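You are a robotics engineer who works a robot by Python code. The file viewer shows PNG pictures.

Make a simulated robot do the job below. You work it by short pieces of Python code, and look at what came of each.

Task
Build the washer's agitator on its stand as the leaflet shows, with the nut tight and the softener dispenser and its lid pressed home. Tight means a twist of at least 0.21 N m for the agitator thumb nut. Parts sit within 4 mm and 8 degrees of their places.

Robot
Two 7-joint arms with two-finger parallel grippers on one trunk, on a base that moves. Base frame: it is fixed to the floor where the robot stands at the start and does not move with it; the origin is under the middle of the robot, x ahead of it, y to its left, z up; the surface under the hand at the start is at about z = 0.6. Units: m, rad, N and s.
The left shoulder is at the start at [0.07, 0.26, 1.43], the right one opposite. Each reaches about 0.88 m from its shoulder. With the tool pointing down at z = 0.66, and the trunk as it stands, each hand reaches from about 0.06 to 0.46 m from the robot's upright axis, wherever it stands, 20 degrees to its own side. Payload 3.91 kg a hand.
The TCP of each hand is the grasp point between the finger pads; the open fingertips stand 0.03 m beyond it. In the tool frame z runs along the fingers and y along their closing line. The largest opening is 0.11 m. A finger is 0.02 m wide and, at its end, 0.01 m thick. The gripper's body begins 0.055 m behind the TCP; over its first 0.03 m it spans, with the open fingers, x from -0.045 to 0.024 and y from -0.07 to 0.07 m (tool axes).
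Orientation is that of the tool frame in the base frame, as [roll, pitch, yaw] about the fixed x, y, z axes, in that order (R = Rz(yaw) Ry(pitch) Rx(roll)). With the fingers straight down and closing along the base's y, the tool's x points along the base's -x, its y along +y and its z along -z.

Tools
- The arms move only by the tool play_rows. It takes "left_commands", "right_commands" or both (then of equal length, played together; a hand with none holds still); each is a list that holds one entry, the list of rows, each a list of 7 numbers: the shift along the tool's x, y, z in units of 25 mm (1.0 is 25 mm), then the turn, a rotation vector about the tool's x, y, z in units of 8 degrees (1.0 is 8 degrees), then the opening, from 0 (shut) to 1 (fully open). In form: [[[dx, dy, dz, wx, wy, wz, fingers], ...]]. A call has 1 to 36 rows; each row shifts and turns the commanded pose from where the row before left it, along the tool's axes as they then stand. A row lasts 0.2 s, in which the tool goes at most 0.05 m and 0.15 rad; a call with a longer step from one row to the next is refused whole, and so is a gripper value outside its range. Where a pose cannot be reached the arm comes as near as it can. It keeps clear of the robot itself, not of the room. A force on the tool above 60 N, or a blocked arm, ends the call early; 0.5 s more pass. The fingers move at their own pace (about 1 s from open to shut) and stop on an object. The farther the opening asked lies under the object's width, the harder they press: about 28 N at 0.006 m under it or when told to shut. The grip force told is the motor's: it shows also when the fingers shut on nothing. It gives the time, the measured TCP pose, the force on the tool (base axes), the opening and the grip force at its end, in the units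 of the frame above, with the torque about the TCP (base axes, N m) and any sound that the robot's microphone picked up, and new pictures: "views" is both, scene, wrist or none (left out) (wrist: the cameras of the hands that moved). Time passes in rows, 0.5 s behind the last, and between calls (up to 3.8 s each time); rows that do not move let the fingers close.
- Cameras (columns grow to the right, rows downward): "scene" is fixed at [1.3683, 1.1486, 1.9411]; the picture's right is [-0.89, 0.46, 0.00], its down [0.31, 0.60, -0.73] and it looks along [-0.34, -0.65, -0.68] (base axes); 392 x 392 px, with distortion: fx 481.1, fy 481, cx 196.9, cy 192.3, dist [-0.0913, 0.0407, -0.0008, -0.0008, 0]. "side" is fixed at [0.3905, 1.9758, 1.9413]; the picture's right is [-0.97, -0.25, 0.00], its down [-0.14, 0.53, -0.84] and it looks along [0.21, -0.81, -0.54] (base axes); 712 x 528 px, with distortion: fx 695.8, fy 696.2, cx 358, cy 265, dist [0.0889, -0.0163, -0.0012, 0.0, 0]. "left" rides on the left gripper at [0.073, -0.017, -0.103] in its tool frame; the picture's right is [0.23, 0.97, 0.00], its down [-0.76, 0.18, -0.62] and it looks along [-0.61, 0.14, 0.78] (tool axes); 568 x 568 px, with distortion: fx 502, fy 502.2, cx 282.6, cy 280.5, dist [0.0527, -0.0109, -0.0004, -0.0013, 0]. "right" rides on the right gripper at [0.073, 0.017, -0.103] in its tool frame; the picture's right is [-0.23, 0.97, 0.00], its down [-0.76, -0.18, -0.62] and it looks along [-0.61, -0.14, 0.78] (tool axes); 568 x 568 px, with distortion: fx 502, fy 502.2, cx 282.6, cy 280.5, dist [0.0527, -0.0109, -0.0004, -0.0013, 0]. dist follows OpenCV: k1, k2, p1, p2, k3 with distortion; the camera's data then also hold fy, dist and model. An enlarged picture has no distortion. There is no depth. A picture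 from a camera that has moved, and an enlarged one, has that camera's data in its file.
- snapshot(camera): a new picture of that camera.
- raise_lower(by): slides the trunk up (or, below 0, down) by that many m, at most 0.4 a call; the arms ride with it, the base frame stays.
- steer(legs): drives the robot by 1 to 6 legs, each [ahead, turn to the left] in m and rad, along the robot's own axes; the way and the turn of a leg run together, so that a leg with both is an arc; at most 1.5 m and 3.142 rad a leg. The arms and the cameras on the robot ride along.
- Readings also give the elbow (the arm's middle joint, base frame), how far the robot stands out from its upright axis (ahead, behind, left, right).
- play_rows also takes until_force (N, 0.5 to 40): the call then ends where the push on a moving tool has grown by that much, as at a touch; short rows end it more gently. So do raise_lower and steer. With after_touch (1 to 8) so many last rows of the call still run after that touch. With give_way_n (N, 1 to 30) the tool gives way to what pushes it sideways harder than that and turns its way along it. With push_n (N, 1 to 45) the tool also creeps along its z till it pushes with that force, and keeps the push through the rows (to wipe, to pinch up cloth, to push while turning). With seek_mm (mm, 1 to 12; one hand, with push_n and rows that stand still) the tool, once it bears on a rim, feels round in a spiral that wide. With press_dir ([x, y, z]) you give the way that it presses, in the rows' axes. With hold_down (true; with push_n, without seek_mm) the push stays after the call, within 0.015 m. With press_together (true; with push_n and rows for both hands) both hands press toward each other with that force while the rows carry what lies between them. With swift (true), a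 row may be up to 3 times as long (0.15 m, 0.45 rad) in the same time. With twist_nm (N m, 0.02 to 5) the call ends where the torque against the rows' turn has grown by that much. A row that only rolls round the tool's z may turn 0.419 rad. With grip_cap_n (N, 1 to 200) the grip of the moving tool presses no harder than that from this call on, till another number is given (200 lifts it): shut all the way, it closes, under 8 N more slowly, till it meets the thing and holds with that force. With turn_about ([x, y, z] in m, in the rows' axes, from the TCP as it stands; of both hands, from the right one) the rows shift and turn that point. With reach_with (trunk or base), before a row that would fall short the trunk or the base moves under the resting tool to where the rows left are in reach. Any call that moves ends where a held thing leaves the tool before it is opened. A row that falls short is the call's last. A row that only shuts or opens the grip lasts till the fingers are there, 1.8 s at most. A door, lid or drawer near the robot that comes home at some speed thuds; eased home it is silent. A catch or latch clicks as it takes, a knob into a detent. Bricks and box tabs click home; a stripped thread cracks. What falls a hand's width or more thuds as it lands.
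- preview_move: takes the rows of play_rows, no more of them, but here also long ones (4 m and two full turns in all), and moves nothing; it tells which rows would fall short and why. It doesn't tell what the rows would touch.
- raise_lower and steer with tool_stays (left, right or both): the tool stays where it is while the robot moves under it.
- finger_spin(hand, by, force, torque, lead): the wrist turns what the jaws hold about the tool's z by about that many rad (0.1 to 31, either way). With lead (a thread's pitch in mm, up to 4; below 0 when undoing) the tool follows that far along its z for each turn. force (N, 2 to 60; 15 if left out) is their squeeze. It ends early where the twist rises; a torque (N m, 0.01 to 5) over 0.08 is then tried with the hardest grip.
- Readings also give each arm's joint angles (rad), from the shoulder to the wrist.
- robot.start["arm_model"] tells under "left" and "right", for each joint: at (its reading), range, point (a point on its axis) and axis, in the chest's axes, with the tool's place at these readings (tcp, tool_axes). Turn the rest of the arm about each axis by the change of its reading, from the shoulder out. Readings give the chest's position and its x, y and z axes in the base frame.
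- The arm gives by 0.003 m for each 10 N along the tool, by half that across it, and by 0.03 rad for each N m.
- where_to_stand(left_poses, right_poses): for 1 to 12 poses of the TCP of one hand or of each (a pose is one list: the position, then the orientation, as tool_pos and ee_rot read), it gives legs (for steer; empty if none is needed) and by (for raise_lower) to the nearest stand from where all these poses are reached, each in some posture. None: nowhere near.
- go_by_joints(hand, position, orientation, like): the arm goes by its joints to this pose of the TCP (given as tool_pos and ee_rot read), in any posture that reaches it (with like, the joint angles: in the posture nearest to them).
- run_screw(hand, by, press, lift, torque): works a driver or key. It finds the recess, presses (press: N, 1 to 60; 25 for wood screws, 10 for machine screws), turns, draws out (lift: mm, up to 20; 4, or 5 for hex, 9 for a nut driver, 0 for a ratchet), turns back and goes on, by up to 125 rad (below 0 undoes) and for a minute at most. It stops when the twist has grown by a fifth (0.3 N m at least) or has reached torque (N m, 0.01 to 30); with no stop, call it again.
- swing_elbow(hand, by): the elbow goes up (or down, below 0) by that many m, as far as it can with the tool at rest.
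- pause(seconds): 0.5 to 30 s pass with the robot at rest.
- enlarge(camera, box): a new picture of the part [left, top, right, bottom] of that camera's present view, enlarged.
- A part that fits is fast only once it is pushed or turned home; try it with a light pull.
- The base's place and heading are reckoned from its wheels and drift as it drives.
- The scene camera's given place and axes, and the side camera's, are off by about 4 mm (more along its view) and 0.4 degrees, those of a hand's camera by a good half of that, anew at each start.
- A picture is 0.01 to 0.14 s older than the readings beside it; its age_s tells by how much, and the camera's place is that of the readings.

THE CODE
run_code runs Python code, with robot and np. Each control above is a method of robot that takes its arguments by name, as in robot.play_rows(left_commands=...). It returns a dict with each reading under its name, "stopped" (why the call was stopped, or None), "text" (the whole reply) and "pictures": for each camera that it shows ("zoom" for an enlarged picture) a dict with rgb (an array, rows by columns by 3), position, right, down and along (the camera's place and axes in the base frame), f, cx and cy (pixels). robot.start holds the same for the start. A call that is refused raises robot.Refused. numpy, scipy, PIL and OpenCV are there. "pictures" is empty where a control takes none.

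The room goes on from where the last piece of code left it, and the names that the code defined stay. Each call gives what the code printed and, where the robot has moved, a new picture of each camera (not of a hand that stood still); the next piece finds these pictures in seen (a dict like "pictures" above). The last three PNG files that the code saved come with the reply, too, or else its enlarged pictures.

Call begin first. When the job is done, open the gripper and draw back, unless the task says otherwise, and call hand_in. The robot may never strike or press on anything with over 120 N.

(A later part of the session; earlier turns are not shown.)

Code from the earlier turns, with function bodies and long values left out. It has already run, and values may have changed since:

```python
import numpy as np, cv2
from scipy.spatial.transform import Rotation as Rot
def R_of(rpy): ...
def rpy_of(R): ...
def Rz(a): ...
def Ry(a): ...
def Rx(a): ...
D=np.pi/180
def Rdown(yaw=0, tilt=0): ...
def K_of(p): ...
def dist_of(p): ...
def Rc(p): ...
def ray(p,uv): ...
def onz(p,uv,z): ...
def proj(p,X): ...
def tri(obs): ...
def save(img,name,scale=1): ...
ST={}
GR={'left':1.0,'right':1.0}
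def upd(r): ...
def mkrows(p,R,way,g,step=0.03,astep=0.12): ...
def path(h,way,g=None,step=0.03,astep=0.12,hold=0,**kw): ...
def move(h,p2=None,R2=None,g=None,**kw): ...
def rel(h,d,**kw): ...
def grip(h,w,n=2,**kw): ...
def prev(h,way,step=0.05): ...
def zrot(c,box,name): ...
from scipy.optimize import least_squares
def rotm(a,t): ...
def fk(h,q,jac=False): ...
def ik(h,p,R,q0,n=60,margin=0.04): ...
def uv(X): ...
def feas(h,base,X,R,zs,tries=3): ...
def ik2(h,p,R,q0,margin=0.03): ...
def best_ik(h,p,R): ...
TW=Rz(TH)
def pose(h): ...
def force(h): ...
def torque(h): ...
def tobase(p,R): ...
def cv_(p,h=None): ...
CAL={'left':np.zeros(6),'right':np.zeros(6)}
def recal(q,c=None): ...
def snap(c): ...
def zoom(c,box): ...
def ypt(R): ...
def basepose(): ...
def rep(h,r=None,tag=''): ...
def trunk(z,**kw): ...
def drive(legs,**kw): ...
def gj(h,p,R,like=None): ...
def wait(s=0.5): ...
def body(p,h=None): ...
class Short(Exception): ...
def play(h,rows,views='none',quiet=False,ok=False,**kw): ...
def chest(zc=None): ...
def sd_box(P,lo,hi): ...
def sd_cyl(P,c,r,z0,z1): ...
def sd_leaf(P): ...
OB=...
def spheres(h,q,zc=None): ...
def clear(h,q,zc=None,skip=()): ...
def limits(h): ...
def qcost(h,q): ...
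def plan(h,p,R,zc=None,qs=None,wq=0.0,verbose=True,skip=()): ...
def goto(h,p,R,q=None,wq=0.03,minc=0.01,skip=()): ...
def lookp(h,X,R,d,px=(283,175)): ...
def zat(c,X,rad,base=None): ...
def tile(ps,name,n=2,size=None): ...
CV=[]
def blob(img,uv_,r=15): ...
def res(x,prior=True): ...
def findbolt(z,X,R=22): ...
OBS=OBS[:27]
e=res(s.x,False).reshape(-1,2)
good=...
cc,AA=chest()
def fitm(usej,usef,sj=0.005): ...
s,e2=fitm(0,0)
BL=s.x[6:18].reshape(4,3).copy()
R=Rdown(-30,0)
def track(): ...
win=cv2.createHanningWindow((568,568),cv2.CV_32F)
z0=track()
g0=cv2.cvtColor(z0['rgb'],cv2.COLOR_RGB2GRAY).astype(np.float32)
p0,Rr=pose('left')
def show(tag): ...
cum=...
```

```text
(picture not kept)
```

```python
open('lib8.py','w').write('''
CMD={}
def cmd(h):
    p,R=pose(h)
    if h in CMD:
        pc,Rc_=CMD[h]
        if np.linalg.norm(pc-p)<0.004 and Rot.from_matrix(R.T@Rc_).magnitude()<0.02: return pc.copy(),Rc_.copy()
    CMD[h]=(p,R); return p.copy(),R.copy()
def play(h,rows,views='none',quiet=False,ok=False,**kw):
    r=None; p,R=cmd(h)
    for i in range(0,len(rows),36):
        r=upd(robot.play_rows(**{h+'_commands':[rows[i:i+36]]},views=views,**kw))
        GR[h]=rows[i:i+36][-1][6]
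        for w in rows[i:i+36]:
            p=p+R@np.array(w[:3])*0.025; R=R@Rot.from_rotvec(np.array(w[3:6])*8*D).as_matrix()
        short='out of reach' in r['text']
        if r['stopped'] or short: break
    CMD[h]=(p,R)
    if r['stopped'] or short or any(k in kw for k in('push_n','give_way_n','turn_about')): CMD.pop(h)
    if not quiet or r['stopped'] or short: rep(h,r)
    if short and not ok: raise Short('fell short')
    if r['stopped'] and not ok and not any(k in kw for k in('until_force','seek_mm','twist_nm')): raise Short(r['stopped'])
    return r
def path(h,way,g=None,step=0.03,astep=0.12,hold=0,**kw):
    p,R=cmd(h)
    g=GR[h] if g is None else g
    rows=mkrows(p,R,way,g,step,astep)
    rows+=[[0,0,0,0,0,0,rows[-1][6]]]*hold
    return play(h,rows,**kw)
def rel(h,d,**kw): return move(h,cmd(h)[0]+np.array(d,float),**kw)
def gj(h,p,R,like=None):
    a,b=tobase(p,R); kw={} if like is None else {'like':[float(x) for x in like]}
    r=upd(robot.go_by_joints(hand=h,position=a,orientation=b,**kw)); CMD[h]=(np.array(p,float),R); rep(h,r); return r
def lift(by,h='left',quiet=False,**kw):
    z0=ST['chest position'][2]; c={k:cmd(k) for k in('left','right')}
    r=upd(robot.raise_lower(by=float(by),**kw))
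    dz=by if abs(ST['chest position'][2]-z0-by)<0.002 and not r['stopped'] else ST['chest position'][2]-z0
    for k in c:
        if kw.get('tool_stays') not in(k,'both'): CMD[k]=(c[k][0]+[0,0,dz],c[k][1])
    if not quiet or r['stopped']: rep(h,r)
    return r
def intool(p):
    """the picture's camera in the tool frame"""
    q=dict(p); q['position']=p['tR'].T@(p['position']-p['tp'])
    for k in('right','down','along'): q[k]=p['tR'].T@p[k]
    return q
''')
exec(open('lib8.py').read())
move('left',[0.68,0.42,0.80],Rdown(-30,0))
FV=[]
for w in (0.08,0.05,0.02,0.0):
    grip('left',w,3); z=zoom('left',[90,90,490,390]); FV.append(z); print(z['rgb'].shape,intool(z)['position'])
tile(FV,'a.png')
```

```text
left t 146.4 p [0.6807 0.4204 0.8004] ypt [-30.  -0.  -0.] F [ 0.4  0.7 -0.9] T [ 0.02 -0.01 -0.04] w 0.1097 gf 0.1 zc 1.4313 stop None
 left t 147.6 p [0.6802 0.4204 0.8005] ypt [-30.  -0.  -0.] F [-0.6  0.4 -0.1] T [ 0.01 -0.02 -0.02] w 0.08 gf 0.0 zc 1.4313 stop None
   > left_mean force: [-0.02, 0.24, -0.08]
   > right_mean force: [0.25, 0.01, -0.15]
(568, 568, 3) [ 0.0693 -0.0178 -0.1017]
 left t 148.8 p [0.6802 0.4203 0.8005] ypt [-30.  -0.   0.] F [-0.2 -0.4  0. ] T [ 0.01 -0.01  0.02] w 0.0499 gf 0.1 zc 1.4313 stop None
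   > left_mean force: [0.1, -0.03, -0.08]
   > right_mean force: [0.09, 0.0, 0.03]
(568, 568, 3) [ 0.0693 -0.0178 -0.1017]
 left t 150.0 p [0.6803 0.4202 0.8005] ypt [-30.  -0.   0.] F [ 0.2 -0.8 -0.1] T [-0.    0.01 -0.02] w 0.0202 gf 0.0 zc 1.4313 stop None
   > left_mean force: [-0.08, 0.0, -0.14]
   > right_mean force: [-0.08, -0.08, -0.09]
(568, 568, 3) [ 0.0692 -0.0178 -0.1017]
 left t 151.2 p [0.6804 0.42   0.8004] ypt [-30.  -0.   0.] F [0.9 0.4 0. ] T [ 0.03 -0.02  0.02] w 0.0 gf 21.8 zc 1.4313 stop None
   > left_mean force: [0.09, 0.0, 0.21]
   > right_mean force: [0.08, -0.1, -0.09]
(568, 568, 3) [ 0.0693 -0.0178 -0.1017]
at 151 s; pictures: scene, left, side, a.png
```

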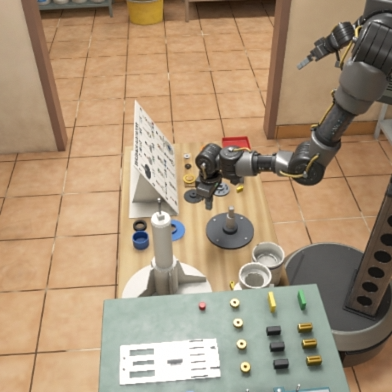

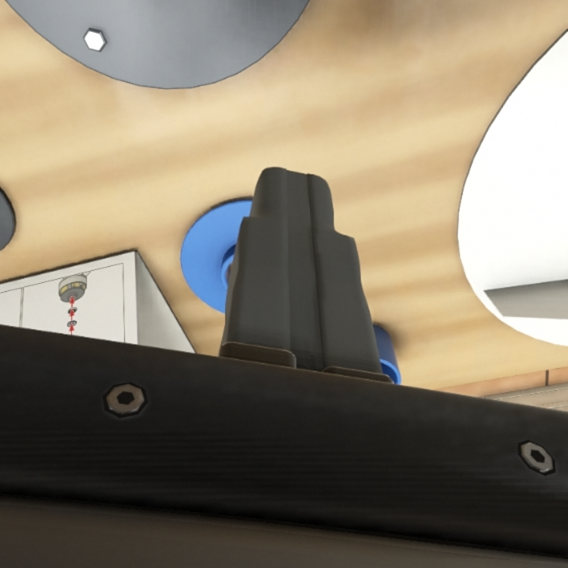

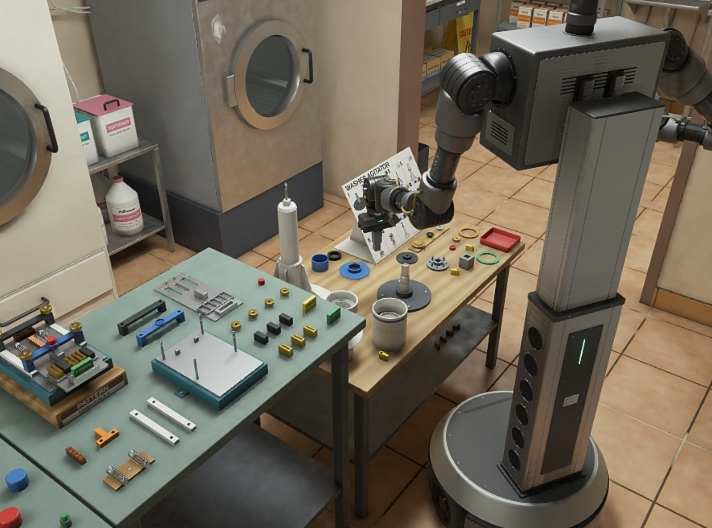

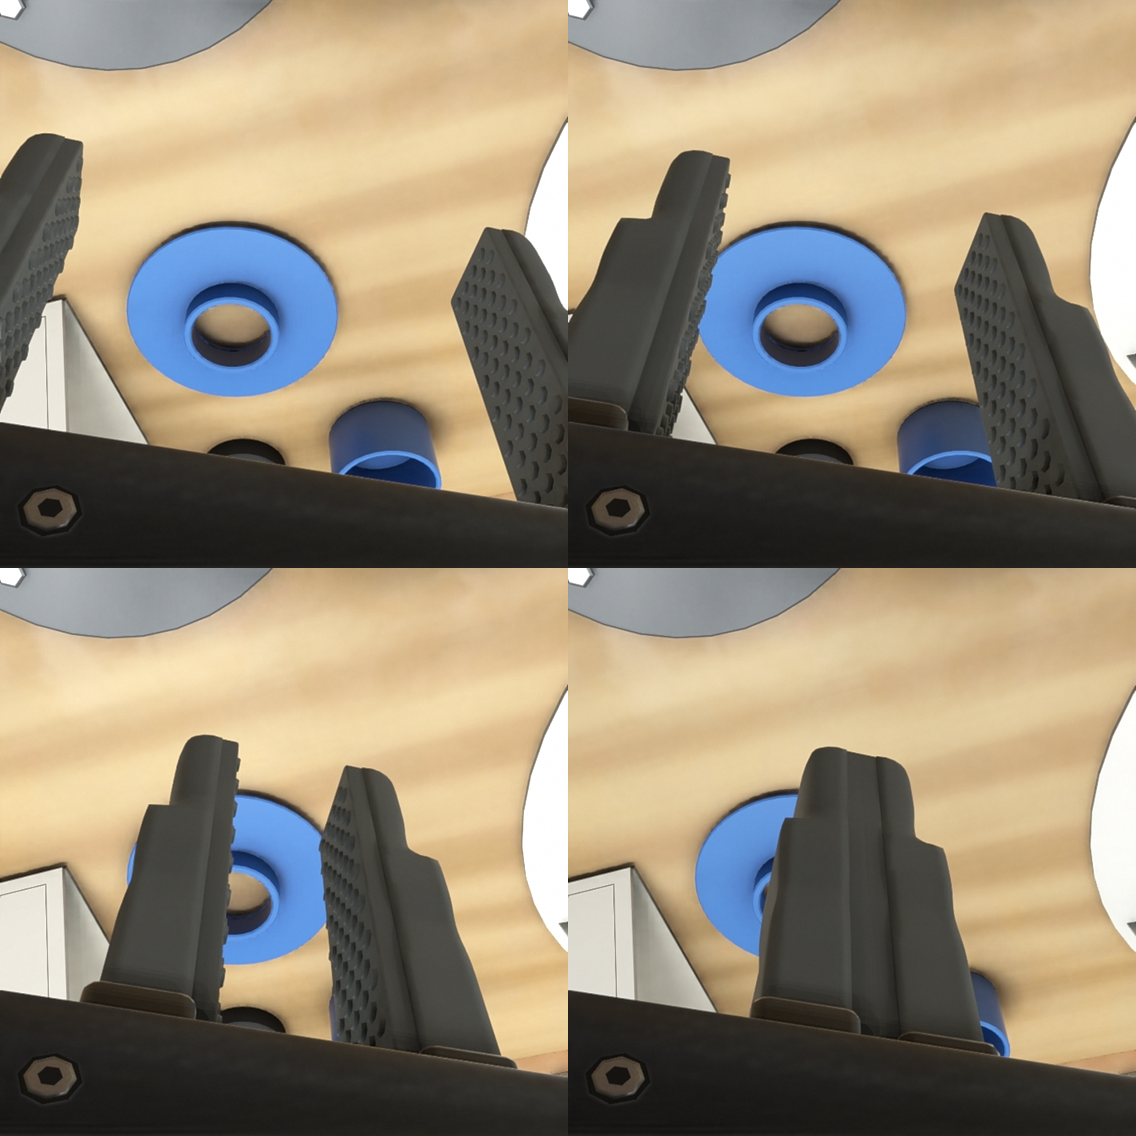

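```python
def ftri(obs,sg,c):
    O=[]
    for z,u in obs:
        recal(z,c); q=intool(z); q['position']=q['position']-np.array([0,sg*z['w']/2,0]); O.append((q,u)); recal(z)
    return tri(O)
FO={'Rn':([(FV[0],(487,227)),(FV[1],(417,212)),(FV[2],(347,198))],1),'Rf':([(FV[0],(451,301)),(FV[1],(386,288)),(FV[2],(320.5,275))],1),'Ln':([(FV[0],(82,141)),(FV[1],(161,157)),(FV[2],(238,173))],-1)}
for c in (np.zeros(6),CAL['left']):
    for k,(o,sg) in FO.items(): print(k,ftri(o,sg,c))
FZ=[]
for w in (0.035,0.11):
    grip('left',w,3,quiet=True); a=snap('left'); t=intool(a)
    for sg in(-1,1):
        u=proj(t,np.array([0,sg*w/2,0.028])); FZ.append(zoom('left',[u[0]-50,u[1]-50,u[0]+50,u[1]+50]))
tile(FZ,'a.png')
```

```text
Rn (array([0.0121, 0.0031, 0.0247]), [0.0001, 0.0002, 0.0001])
Rf (array([-0.0067,  0.0029,  0.0245]), [0.0001, 0.0001, 0.0])
Ln (array([0.0119, 0.0013, 0.0254]), [0.0001, 0.0001, 0.0001])
Rn (array([0.0085, 0.0017, 0.0278]), [0.0001, 0.0002, 0.0001])
Rf (array([-0.0103,  0.0012,  0.0278]), [0.0002, 0.0001, 0.0002])
Ln (array([ 0.0088, -0.0002,  0.0289]), [0.0001, 0.0001, 0.0001])
at 154 s; pictures: scene, left, side, a.png
```

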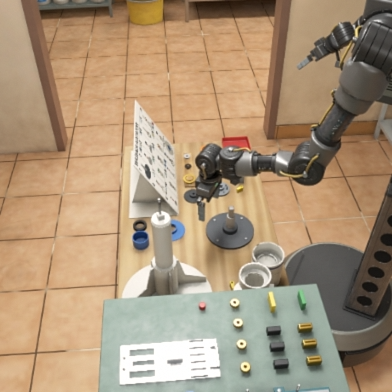

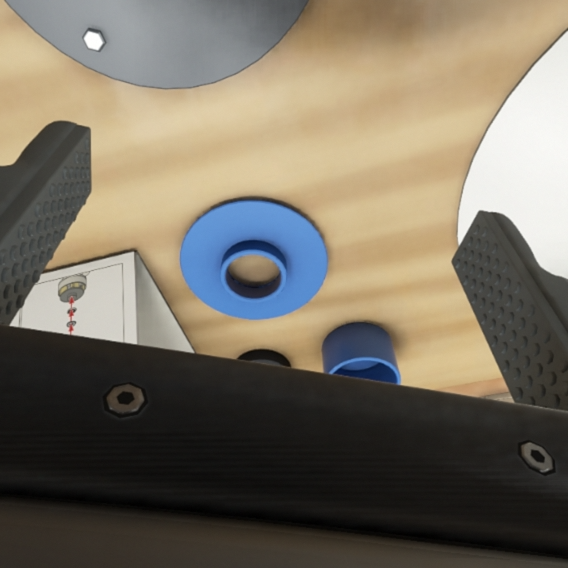

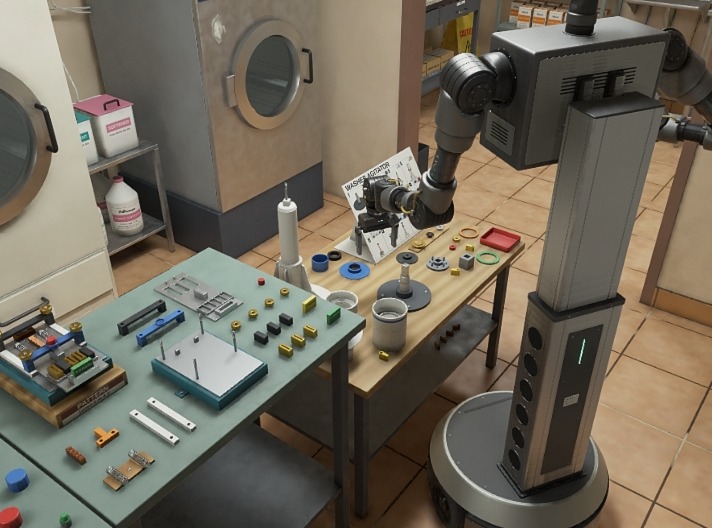

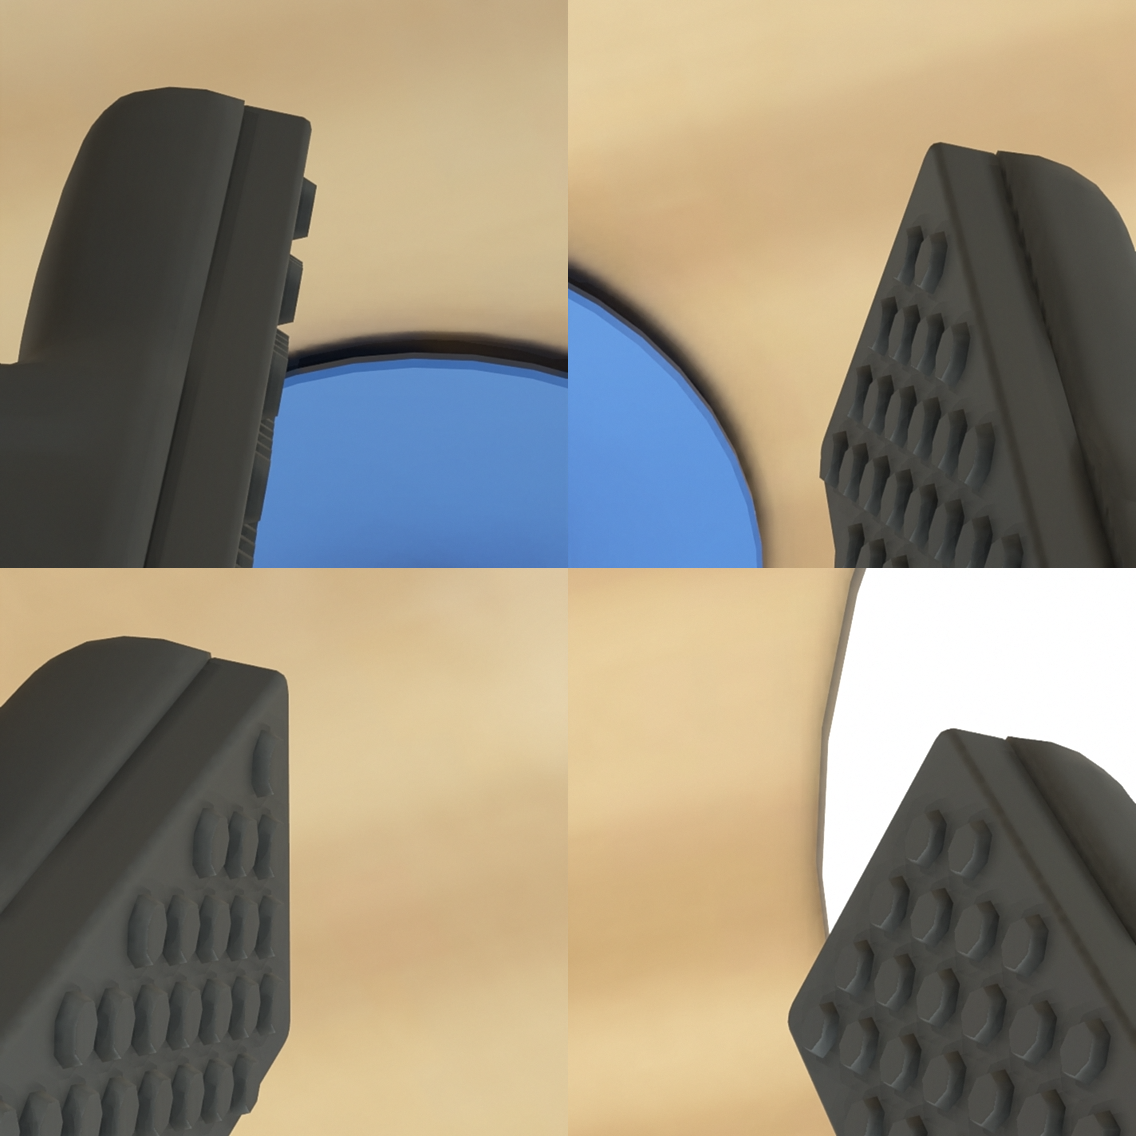

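```python
FC=[(FZ[0],-1,1,(312,119)),(FZ[1],1,1,(365,141)),(FZ[1],1,-1,(250,455)),(FZ[2],-1,1,(289,105)),(FZ[2],-1,-1,(290,467)),(FZ[3],1,1,(375,159)),(FZ[3],1,-1,(217,451))]
def rs(x,prior=True):
    c=x[:6]; out=[]
    for z,k,u in good:
        recal(z,c); X=x[6:18].reshape(4,3)[k]
        out+=list((proj(z,X)-u)*np.linalg.norm(X-z['position'])/z['f']*1000/1.3)
    fo=[]
    for z,sy,sx,u in FC:
        recal(z,c); t=intool(z); X=np.array([sx*x[18],sy*(z['w']/2+x[19]),x[20]])
        fo+=list((proj(t,X)-u)*0.15/z['f']*1000)
    if not prior: return np.array(out)*1.3,np.array(fo)
    return np.r_[out,np.array(fo)/0.1,c[:3]/0.003,c[3:]/0.005,(x[20]-0.0297)/0.0005]
s=least_squares(rs,np.r_[CAL['left'],BL.ravel(),0.01,0.0005,0.03],x_scale=0.001)
a,b=rs(s.x,False); print(s.x[:6],s.x[18:],s.x[6:18].reshape(4,3).mean(0),np.sqrt((a**2).mean()),np.round(b,2))
print(np.sqrt(np.diag(np.linalg.inv(s.jac.T@s.jac)))[:9])
CAL['left']=s.x[:6].copy(); BL=s.x[6:18].reshape(4,3).copy(); FING=s.x[18:].copy()
for a,z in CV: recal(a);recal(z)
# shaft top centre and square corners
print(tri([(CV[0][1],(265,427)),(CV[1][1],(879-568,428)),(CV[2][1],(358,948-568)),(CV[3][1],(799-568,967-568)),(CV[4][1],(236,356)),(CV[6][1],(249,1045-568))]))
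print(BL, np.degrees(np.arctan2(*(BL[3]+BL[2]-BL[0]-BL[1])[[1,0]])))
```

```text
[-0.0027 -0.0029  0.0042 -0.0052  0.0032  0.0003] [0.0097 0.0006 0.0292] [0.5955 0.3784 0.6128] 0.8083503129789341 [-0.02  0.12 -0.07  0.06  0.06  0.01 -0.01 -0.1  -0.    0.03  0.03 -0.11 -0.02 -0.04]
[0.0003 0.0001 0.0005 0.0008 0.0017 0.0008 0.0003 0.0003 0.0012]
(array([0.5954, 0.3787, 0.7241]), [0.0002, 0.0014, 0.0004, 0.0008, 0.0009, 0.0008])
[[0.5431 0.3272 0.6128]
 [0.5442 0.4308 0.6127]
 [0.648  0.4295 0.6128]
 [0.6467 0.3259 0.6127]] -0.6941856967723498
at 154 s; pictures: none, as the robot has not moved
```

```python
open('lib9.py','w').write('''
from scipy.ndimage import map_coordinates, gaussian_filter1d
def circ(c,r,n=72,a0=0,a1=360,R=None):
    a=np.linspace(a0,a1,n,endpoint=(a1-a0)<360)*D; P=np.c_[r*np.cos(a),r*np.sin(a),0*a]
    if R is not None: P=P@R.T
    return P+np.array(c,float)
def sq(c,s,yaw,n=8,frac=0.8):
    t=np.linspace(-frac,frac,n)*s/2; P=np.vstack([np.c_[0*t+s/2,t,0*t]@Rz((yaw+90*k)*D).T for k in range(4)])
    return P+np.array(c,float)
def sqc(c,s,yaw): return np.array([Rz((yaw+90*k)*D)@[s/2,s/2,0] for k in range(5)])+np.array(c,float)
def draw(p,curves,dots=(),scale=1,img=None):
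    im=np.ascontiguousarray(p['rgb'] if img is None else img).copy()
    if scale!=1: im=cv2.resize(im,None,fx=scale,fy=scale,interpolation=cv2.INTER_CUBIC)
    cols=[(255,0,0),(0,255,0),(0,200,255),(255,0,255),(255,255,0),(255,255,255)]
    for i,C in enumerate(curves):
        for u in (proj(p,np.array(C).reshape(-1,3))+0.5)*scale-0.5:
            if np.abs(u).max()<5000: cv2.circle(im,(int(round(u[0]*16)),int(round(u[1]*16))),14,cols[i%6],-1,cv2.LINE_AA,4)
    for u in dots: cv2.circle(im,(int(round(u[0]*scale*16)),int(round(u[1]*scale*16))),14,(255,255,255),-1,cv2.LINE_AA,4)
    return im
def ortho(p,c,half,n=568,grid=0.005,R=None):
    """top view of the plane z=c[2]: up = +u, left = +v"""
    t=np.linspace(half,-half,n); U,V=np.meshgrid(t,t,indexing='ij')
    P=np.c_[U.ravel(),V.ravel(),0*U.ravel()]
    if R is not None: P=P@R.T
    uv_=proj(p,P+np.array(c,float)).reshape(n,n,2).astype(np.float32)
    im=cv2.remap(np.ascontiguousarray(p['rgb']),uv_[...,0],uv_[...,1],cv2.INTER_CUBIC)
    if grid:
        k=int(half/grid)
        for i in range(-k,k+1):
            for j in range(-k,k+1):
                a=(half-i*grid)/(2*half)*(n-1); b=(half-j*grid)/(2*half)*(n-1)
                cv2.circle(im,(int(round(b*16)),int(round(a*16))),40 if i==j==0 else 14,(255,0,0) if i==0 or j==0 else (0,255,255),-1,cv2.LINE_AA,4)
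    return im
def edges(p,P,N,k,thr=6,feat=None):
    """P model points, N their 3D outward normals, k search range in m; gives found pixels, 2D normals, index"""
    u=proj(p,P); T=np.cross([0,0,1.],N) if not isinstance(N,tuple) else N[1]
    N=N[0] if isinstance(N,tuple) else N
    t=proj(p,P+T*1e-4)-u; t/=np.linalg.norm(t,axis=1)[:,None]; n=np.c_[t[:,1],-t[:,0]]
    n*=np.sign(np.sum(n*(proj(p,P+N*1e-4)-u),axis=1))[:,None]
    kp=max(2.0,k*p['f']/np.linalg.norm(P.mean(0)-p['position'])); s=np.arange(-kp-2,kp+2.01,0.25)
    img=p['rgb'].astype(np.float32); img=img if feat is None else feat(img)[...,None]
    prof=0
    for o in(-1.5,0,1.5):
        X=u[:,None,:]+n[:,None,:]*s[None,:,None]+t[:,None,:]*o
        prof=prof+np.stack([map_coordinates(img[...,c],[X[...,1],X[...,0]],order=1,mode='nearest') for c in range(img.shape[2])],-1)/3
    g=gaussian_filter1d(prof,4,axis=1,order=1)*4
    g=np.linalg.norm(g,axis=2) if feat is None else np.maximum(g[...,0],0)
    g2=g*np.exp(-0.5*(s/(1.3*kp))**2); j=g2.argmax(1); gm=g[np.arange(len(j)),j]
    H,W_=img.shape[:2]
    ok=(gm>thr)&(np.abs(s[j])<kp+1)&(u[:,0]>4)&(u[:,1]>4)&(u[:,0]<W_-5)&(u[:,1]<H-5)
    return (u+n*s[j][:,None])[ok],n[ok],np.nonzero(ok)[0]
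def fit(ps,model,x0,ks=(0.002,0.001,0.0005),sig=None,thr=5,name=None,verbose=True,shift=0.0):
    """model(x,p) -> list of (points, normals[, feat]); shift: allowed image shift per view (m)"""
    x0=np.array(x0,float); x=x0.copy(); nx=len(x); ps=list(ps)
    sh=np.zeros((len(ps),2))
    def mv(p,d):
        q=dict(p); q['position']=p['position']+d[0]*p['right']+d[1]*p['down']; return q
    for k in ks:
        E=[]
        for i,p in enumerate(ps):
            E.append([edges(mv(p,sh[i]),m[0],m[1],k,thr,m[2] if len(m)>2 else None) for m in model(x,p)])
        def f(y,pr=True):
            out=[]; S=y[nx:].reshape(-1,2) if shift else sh
            for i,p in enumerate(ps):
                q=mv(p,S[i])
                for m,(e,n,idx) in zip(model(y[:nx],p),E[i]):
                    if len(idx): out.append(np.sum((proj(q,m[0][idx])-e)*n,axis=1)*np.linalg.norm(m[0][0]-p['position'])/p['f']*1e4)
            out=np.concatenate(out)
            if not pr: return out
            out=np.sign(out)*np.sqrt(2*np.log1p(0.5*(out/(k*3e3))**2))*(k*3e3)/3
            if sig is not None: out=np.r_[out,(y[:nx]-x0)/np.array(sig)]
            if shift: out=np.r_[out,S.ravel()/shift]
            return out
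        s=least_squares(f,np.r_[x,sh.ravel()] if shift else x,x_scale='jac',max_nfev=25)
        x=s.x[:nx]
        if shift: sh=s.x[nx:].reshape(-1,2)
    r=f(s.x,False)
    if verbose: print('fit',np.round(x,5).tolist(),'n',len(r),'med %.3f mm'%(np.median(np.abs(r))/10),'inl %.2f'%np.mean(np.abs(r)<3),*(('shifts',np.round(sh*1000,1).tolist()) if shift else ()))
    ims=[draw(mv(p,sh[i]),[m[0] for m in model(x,p)]) for i,p in enumerate(ps)]
    if name: tile(ims[:4],name,n=min(2,len(ims)))
    fit.ims=ims
    return x
def C(c,r,p=None,a0=0,a1=360,n=60,feat=None,R=None):
    """circle; with p the angles count from the side facing the camera"""
    if p is not None:
        d=p['position']-np.array(c)
        if R is not None: d=R.T@d
        o=np.arctan2(d[1],d[0])/D; a0+=o; a1+=o
    P=circ(c,r,n,a0,a1,R); N=(P-np.array(c))/r
    if R is not None: N=(N,np.cross(R[:,2],N))
    return (P,N) if feat is None else (P,N,feat)
def SQ(c,s,yaw,n=8,frac=0.8,sides=(0,1,2,3),feat=None):
    P=sq(c,s,yaw,n,frac); N=np.repeat([Rz((yaw+90*k)*D)[:,0] for k in range(4)],n,axis=0)
    i=np.concatenate([np.arange(n)+n*k for k in sides])
    return (P[i],N[i]) if feat is None else (P[i],N[i],feat)
''')
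exec(open('lib9.py').read())
zs=[CV[i][1] for i in (0,2,4,6,5,11,14,18)]
c0=[0.5955,0.3785]
m=lambda x,p:[C([x[0],x[1],x[2]],x[3],p,-100,100),C([x[0],x[1],x[4]],x[5],p,-120,120),C([x[0],x[1],x[6]],x[7],p,-90,90),SQ([x[0],x[1],x[8]],x[9],x[10])]
x=fit(zs,m,[*c0,0.609,0.09,0.630,0.026,0.685,0.014,0.7225,0.018,-0.7],ks=(0.003,0.002,0.001,0.0005),name='a.png',shift=0.0007)
```

```text
fit [0.59493, 0.37811, 0.60853, 0.08988, 0.62733, 0.02726, 0.6826, 0.01424, 0.72375, 0.01368, -0.59173] n 1593 med 0.111 mm inl 0.82 shifts [[-0.7, -1.2], [-0.7, 0.6], [0.9, -0.8], [0.9, 0.1], [-0.4, 0.4], [-0.4, -1.2], [1.6, 1.7], [0.4, 0.8]]
at 154 s; pictures: a.png
```

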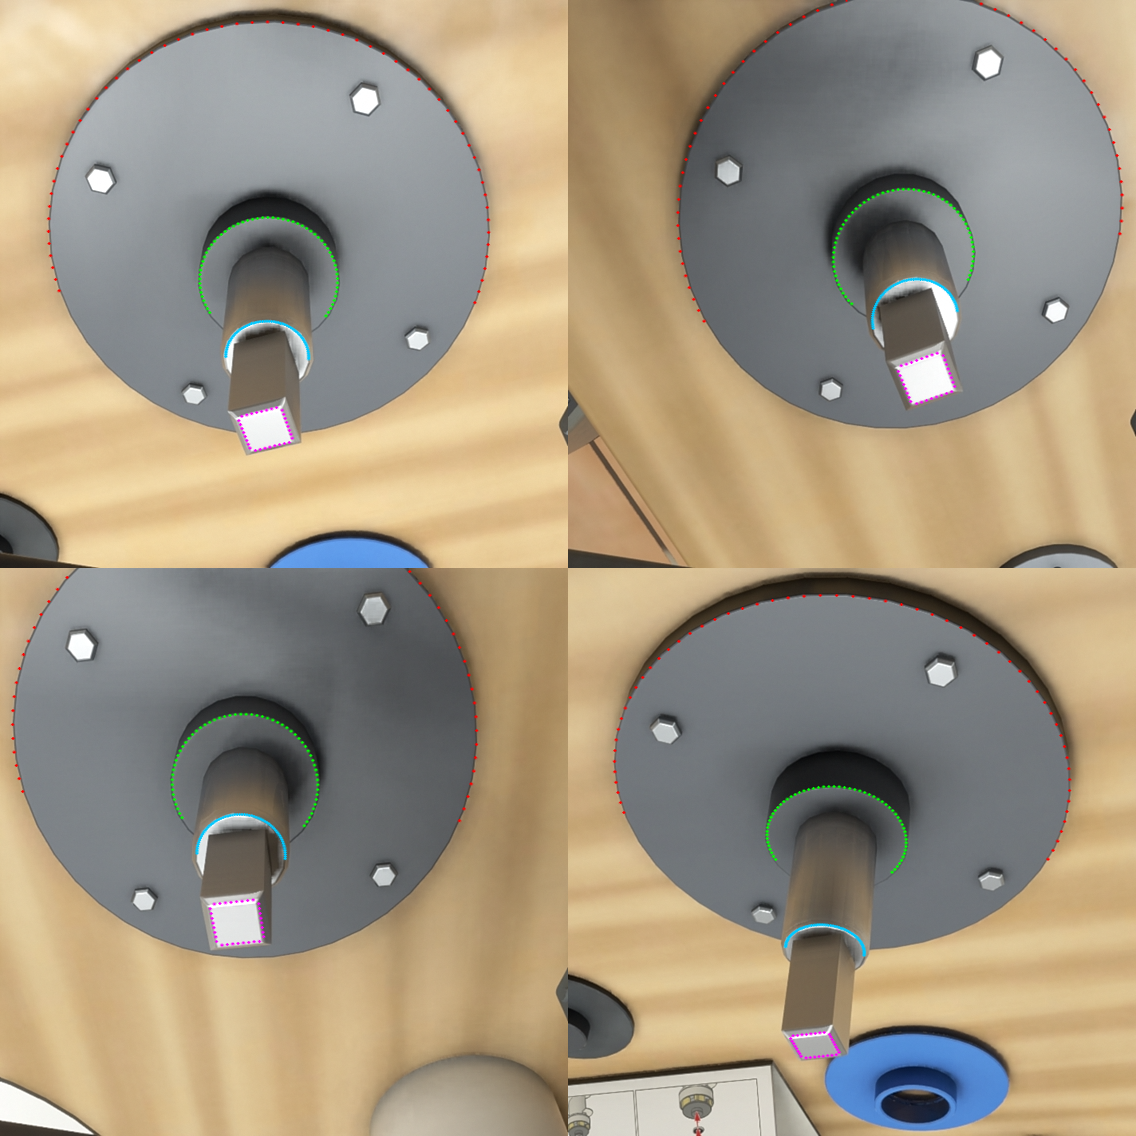

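```python
SH=np.array([0.5952,0.3783])
off=np.array([0.014,-0.012,0])
OB.update({'agi':('c',[0.852,0.664],0.033,0.6,1.01),'agis':('c',[0.852,0.664],0.01,0.6,1.07),'agi2':('c',[0.852,0.664],0.14,0.6,0.70),'agi3':('c',[0.852,0.664],0.065,0.6,0.82),'shaft':('c',SH,0.016,0.6,0.725)})
for zc in (1.0,1.08,1.16,1.24):
    plan('left',[0.751,0.083,0.645],Rdown(-10,0),zc)
print()
for zc in (1.08,1.16,1.24):
    plan('left',[0.70,0.10,0.78],Rdown(-10,0),zc)
print()
for zc in (1.16,1.24,1.32):
    plan('left',[0.547,0.094,0.65],Rdown(-10,0),zc)
print()
for zc in (1.16,1.24,1.32,1.4):
    plan('left',[*SH,0.67],Rdown(-10,0),zc,skip=['shaft']);plan('left',[*SH,0.77],Rdown(-10,0),zc)
```

```text
no solution 1.0
no solution 1.08
no solution 1.16
no solution 1.24

plan left zc 1.08 cost 1.18 [ 1.31 -0.24 -0.16  0.22 -1.23 -1.47  1.88] (0.138, 'leaf', 14)
plan left zc 1.16 cost 0.73 [ 0.9  -0.29 -0.23  0.77  0.   -1.7   0.75] (0.138, 'leaf', 14)
plan left zc 1.24 cost 0.74 [ 0.99 -0.31 -0.2   0.32 -0.   -1.34  0.75] (0.138, 'leaf', 14)

plan left zc 1.16 cost 0.70 [ 0.65 -0.3  -0.45  0.8  -0.65 -1.49  1.57] (0.093, 'table', 10)
no solution 1.24
no solution 1.32

no solution 1.16
no solution 1.16
plan left zc 1.24 cost 0.24 [ 0.04 -0.01 -0.13  1.61 -0.   -1.66  0.51] (0.095, 'disp', 5)
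no solution 1.24
plan left zc 1.32 cost 0.11 [ 0.09  0.04 -0.14  1.31 -0.3  -1.38  0.81] (0.113, 'table', 10)
plan left zc 1.32 cost 0.33 [ 0.05 -0.01 -0.13  1.68 -0.   -1.72  0.51] (0.098, 'shaft', 13)
plan left zc 1.4 cost 0.08 [ 0.22  0.06 -0.28  0.87 -0.24 -1.05  0.85] (0.113, 'table', 10)
plan left zc 1.4 cost 0.12 [ 0.06 -0.01 -0.13  1.4  -0.   -1.46  0.51] (0.098, 'shaft', 13)
at 154 s; pictures: none, as the robot has not moved
```

```python
open('lib10.py','w').write('''
BASE=[None]
def chest(zc=None):
    c=TW.T@np.array(ST['chest position']); A=TW.T@np.array(ST['chest axes']).T
    if BASE[0] is not None: c=np.array([BASE[0][0],BASE[0][1],c[2]]); A=Rz(BASE[0][2]*D)
    if zc is not None: c[2]=zc
    return c,A
def scan(base,items,qs=(-1.1,-0.5,0,0.5,1.1)):
    BASE[0]=base
    try:
        print('base',base)
        for n,h,X,R,zs,*sk in items:
            s=''
            for zc in zs:
                b=plan(h,X,R,zc,qs=qs,verbose=False,skip=sk[0] if sk else ())
                s+='  %.2f:%s'%(zc,'----------' if b is None else '%.2f/%+.1f'%(b[0],b[1][4]))
            print('  %-8s'%n,s)
    finally: BASE[0]=None
''')
exec(open('lib10.py').read())
it=[('brass','left',[0.751,0.083,0.645],Rdown(-15),(1.0,1.08,1.16)),('cube','left',[0.547,0.094,0.65],Rdown(-30),(1.08,1.16,1.24)),('seal','left',[0.946,0.327,0.635],Rdown(-80),(1.0,1.08,1.16)),('sealup','left',[0.946,0.327,0.73],Rdown(-80),(1.0,1.08,1.16)),('stand','left',[*SH,0.77],Rdown(-30),(1.32,1.4)),('agi','left',[0.852,0.664,0.9],Rdown(10,80),(1.2,1.3,1.4),('agi','agi3','agis')),('agi2','left',[*SH,1.05],Rdown(-30,80),(1.3,1.43))]
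for hd in (-45,-55): scan((0.1207,0.4215,hd),it)
```

```text
base (0.1207, 0.4215, -45)
  brass      1.00:0.84/-1.2  1.08:0.23/+0.0  1.16:----------
  cube       1.08:1.70/-1.3  1.16:0.43/+0.0  1.24:0.24/-0.5
  seal       1.00:1.85/-0.0  1.08:1.66/+0.0  1.16:----------
  sealup     1.00:2.64/-1.1  1.08:1.88/-0.0  1.16:1.59/-0.0
  stand      1.32:0.36/-0.0  1.40:0.13/-0.0
  agi        1.20:0.09/+0.0  1.30:0.05/+0.3  1.40:0.04/+0.2
  agi2       1.30:----------  1.43:0.24/+0.5
base (0.1207, 0.4215, -55)
  brass      1.00:1.23/-1.1  1.08:0.38/-0.0  1.16:0.11/-0.0
  cube       1.08:----------  1.16:0.46/+0.0  1.24:0.18/-0.0
  seal       1.00:2.23/-0.0  1.08:1.70/-0.0  1.16:1.70/-0.0
  sealup     1.00:2.62/-1.1  1.08:1.85/-1.1  1.16:1.69/+0.0
  stand      1.32:0.40/+0.0  1.40:0.17/+0.0
  agi        1.20:0.08/+0.2  1.30:0.06/+0.3  1.40:0.07/+0.5
  agi2       1.30:----------  1.43:0.34/+0.6
at 154 s; pictures: none, as the robot has not moved
```

```python
move('left',[0.62,0.42,0.84],Rdown(-30,0))
drive([[0,-19.5]]); CMD.clear()
def standfit(zs,x0=None,name='a.png'):
    m=lambda x,p:[C([x[0],x[1],x[2]+0.6085],0.0899,p,-100,100),C([x[0],x[1],x[2]+0.6273],0.02726,p,-120,120),C([x[0],x[1],x[2]+0.6826],0.01424,p,-90,90),SQ([x[0],x[1],x[2]+0.72375],0.0137,x[3])]
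    return fit(zs,m,[*SH,0,-0.6] if x0 is None else x0,ks=(0.005,0.003,0.001,0.0005),name=name,shift=0.0007,sig=[1,1,0.0007,3])
zs=[]
for y in (-20,-70,-110):
    R=Rdown(y,-5); p=lookp('left',[*SH,0.66],R,0.29)
    move('left',p,R,quiet=True); wait(0.5); zs.append(zat('left',[*SH,0.65],0.105))
x=standfit(zs)
```

```text
left t 155.3 p [0.6193 0.4214 0.8419] ypt [-30.    0.1   0.1] F [ 0.5 -0.6 -1.3] T [ 0.   -0.01  0.  ] w 0.1098 gf 0.1 zc 1.4306 stop None
base [  0.1203   0.4221 -51.0834] None
fit [0.5951, 0.37395, 0.00016, -1.05782] n 588 med 0.114 mm inl 0.86 shifts [[-0.2, -0.6], [-0.3, 0.6], [0.3, -1.2]]
at 164 s; pictures: scene, right, left, side, a.png
```

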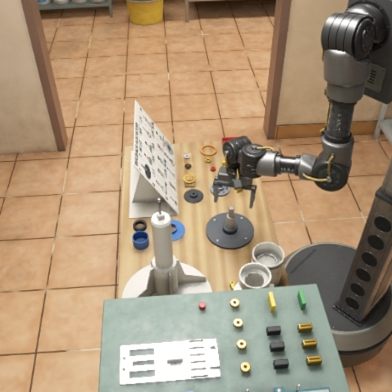

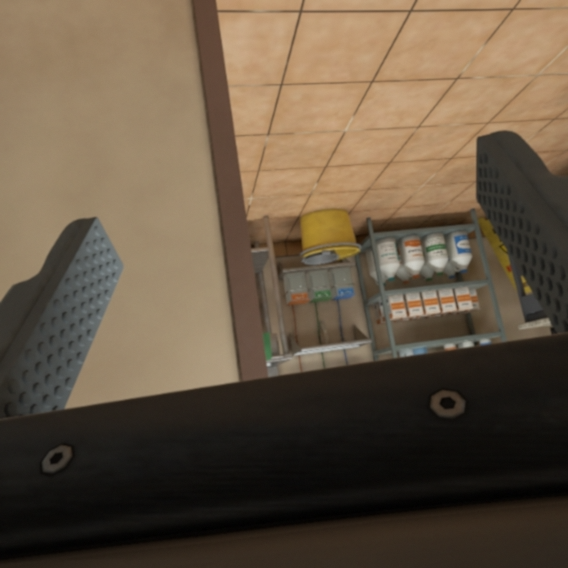

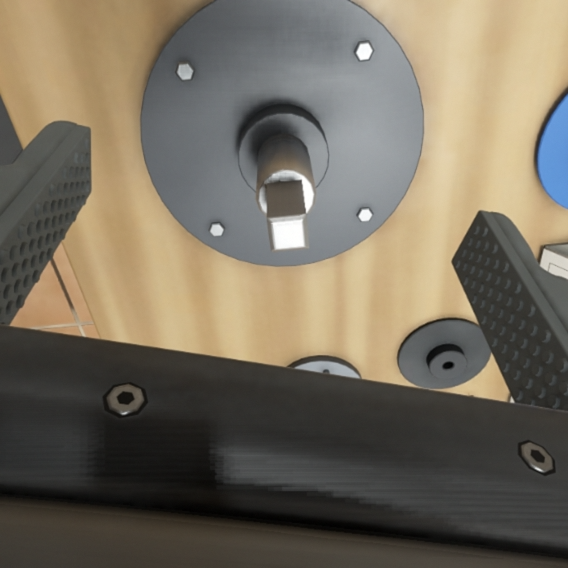

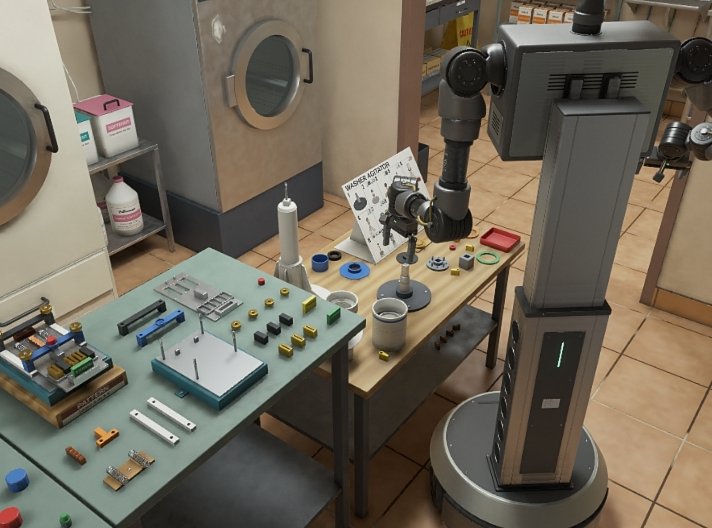

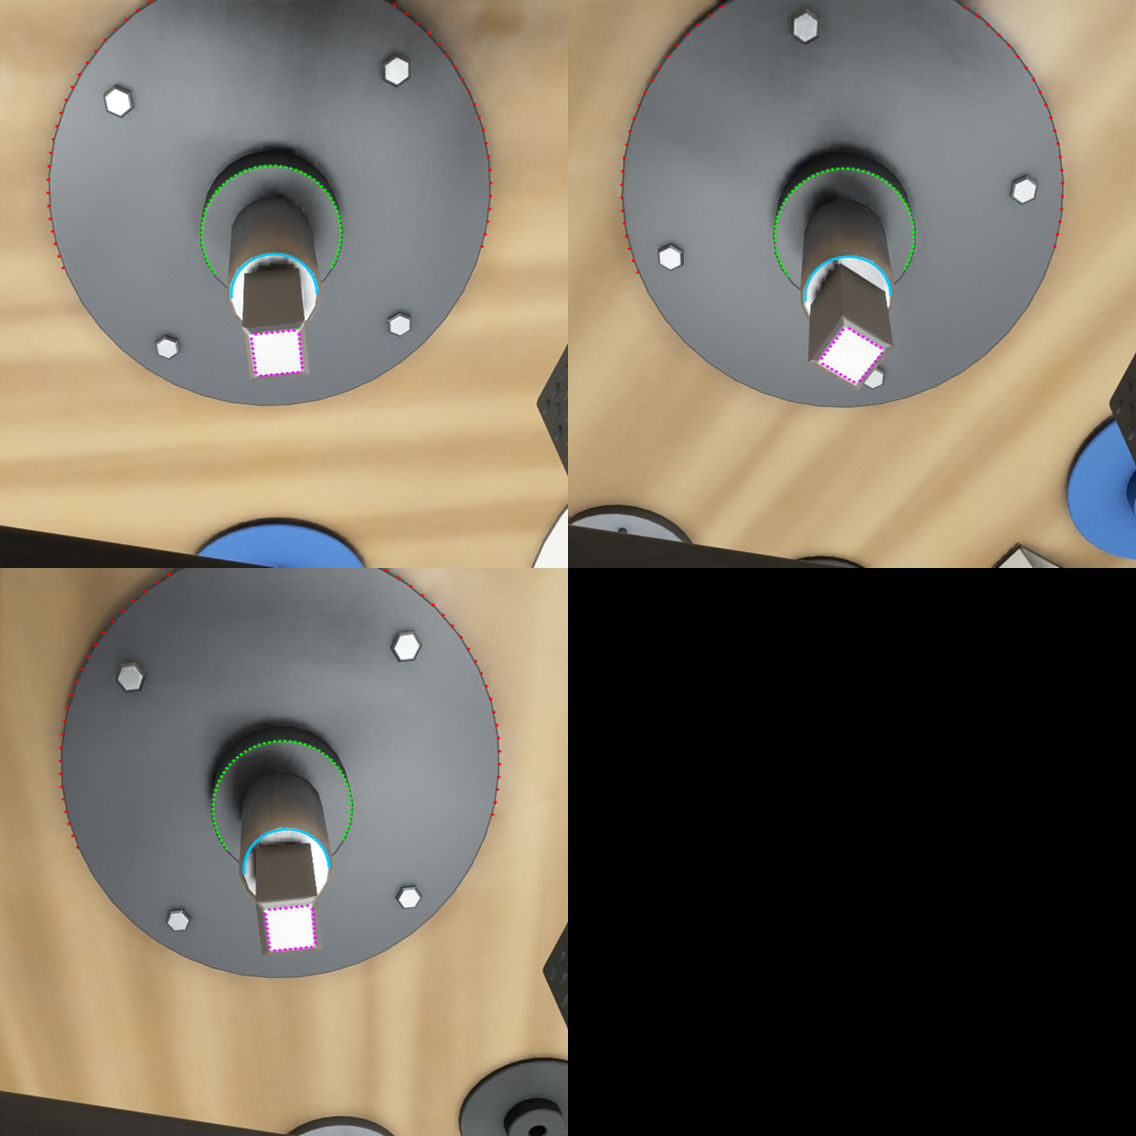

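```python
SH=x[:2].copy(); SHYAW=x[3]; OB['shaft']=('c',SH,0.016,0.6,0.725)
def ride(zc,h='left'):
    by=zc-ST['chest position'][2]
    if abs(by)>0.005: r=lift(by,h,tool_stays=h); print('   q',ST[h+'_joint angles'],clear(h,ST[h+'_joint angles']))
move('left',[0.66,0.17,0.81],Rdown(-20,0)); print(ST['left_joint angles'])
ride(1.27)
move('left',[0.70,0.095,0.75],Rdown(-15,0)); print(ST['left_joint angles'])
ride(1.17)
wait(); a=snap('left'); V=[zat('left',[0.75,0.08,0.62],0.05,a)]
```

```text
left t 167.3 p [0.6611 0.1685 0.8107] ypt [-19.7  -0.1   0.2] F [-0.9 -1.2  0.3] T [ 0.   -0.01 -0.06] w 0.1098 gf 0.1 zc 1.4306 stop None
[0.382, -0.04, 0.024, 0.997, 0.246, -1.374, 0.3]
 left t 170.3 p [0.6605 0.1686 0.8102] ypt [-19.8  -0.    0.2] F [ 0.4 -0.1  1. ] T [-0.02 -0.01  0.  ] w 0.1098 gf 0.0 zc 1.2707 stop None
   q [0.37, 0.058, -0.131, 1.538, 0.3, -1.913, 0.367] (0.159, 'shaft', 3)
 left t 171.7 p [0.6994 0.0943 0.752 ] ypt [-15.1  -0.1  -0. ] F [0.6 0.2 0.5] T [-0.01  0.02 -0.03] w 0.1098 gf 0.1 zc 1.2703 stop None
[0.609, -0.04, -0.045, 0.939, 0.29, -1.552, 0.4]
 left t 174.0 p [0.7015 0.0946 0.7509] ypt [-15.1  -0.1  -0. ] F [0.3 0.2 0.4] T [ 0.    0.   -0.03] w 0.1098 gf 0.0 zc 1.1705 stop None
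   q [0.625, 0.014, -0.138, 1.243, 0.312, -1.876, 0.435] (0.1, 'shaft', 3)
at 174 s; pictures: scene, right, left, side, 279_zoom.png
```

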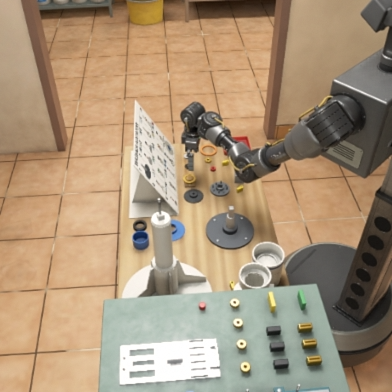

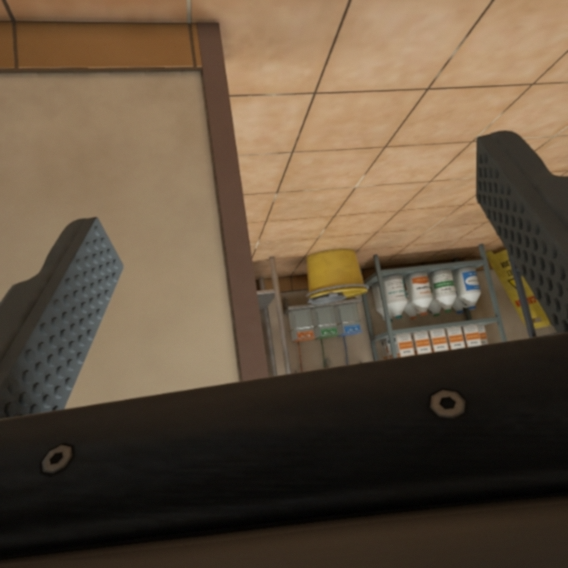

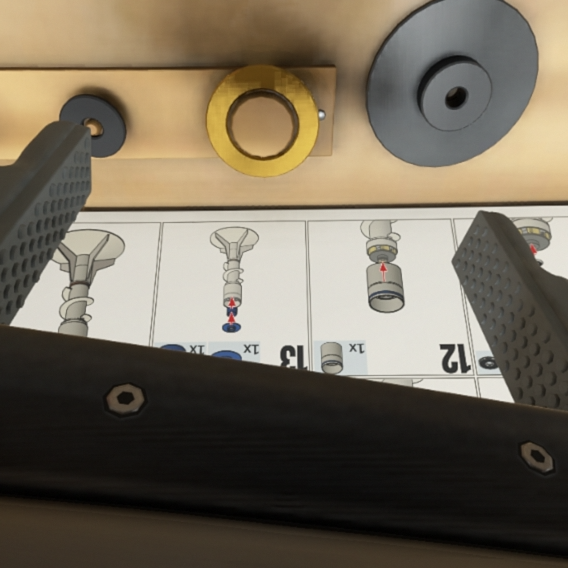

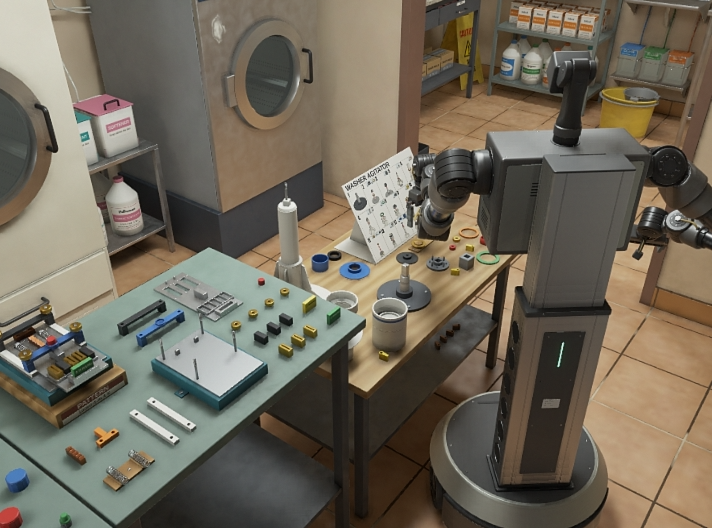

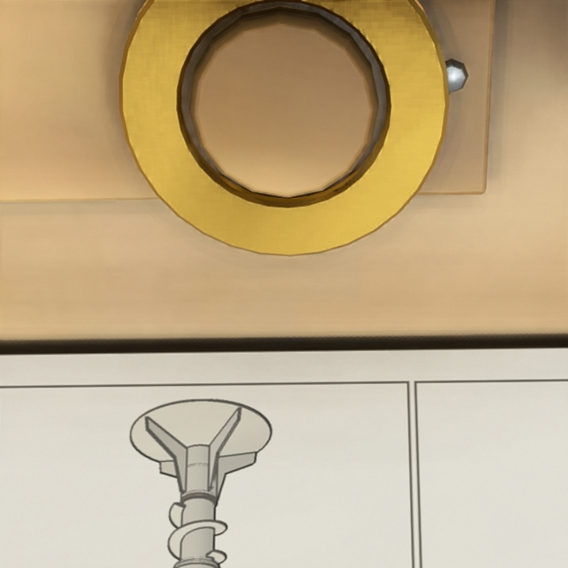

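```python
X=onz(a,(262,121),0.618); print(X)
V=[zat('left',X,0.04,a)]; A=[a]
for y,t,d in [(-60,0,0.21),(-10,30,0.22)]:
    R=Rdown(y,t); p=lookp('left',X,R,d); print(p)
    move('left',p,R); wait(); a=snap('left'); A.append(a); V.append(zat('left',X,0.04,a)); print(ST['left_joint angles'],clear('left',ST['left_joint angles']))
tile(V+[a],'a.png')
```

```text
[0.717  0.0816 0.618 ]
[0.7035 0.0956 0.7026]
 left t 177.1 p [0.7052 0.0941 0.7036] ypt [-59.8  -0.2   0.1] F [-0.2 -1.3  0.3] T [ 0.04 -0.    0.02] w 0.1098 gf 0.0 zc 1.1705 stop None
[0.607, -0.01, -0.003, 1.121, -0.037, -1.733, -0.103] (0.081, 'leaf', 14)
[0.6502 0.0876 0.6874]
 left t 179.8 p [0.6499 0.0879 0.6891] ypt [-9.8 30.4 -0.3] F [-0.4  0.3 -0.8] T [ 0.01 -0.04 -0.01] w 0.1098 gf 0.0 zc 1.1705 stop None
[0.515, 0.197, -0.878, 1.382, 0.623, -1.545, 0.878] (0.069, 'shaft', 3)
at 180 s; pictures: scene, left, side, a.png
```

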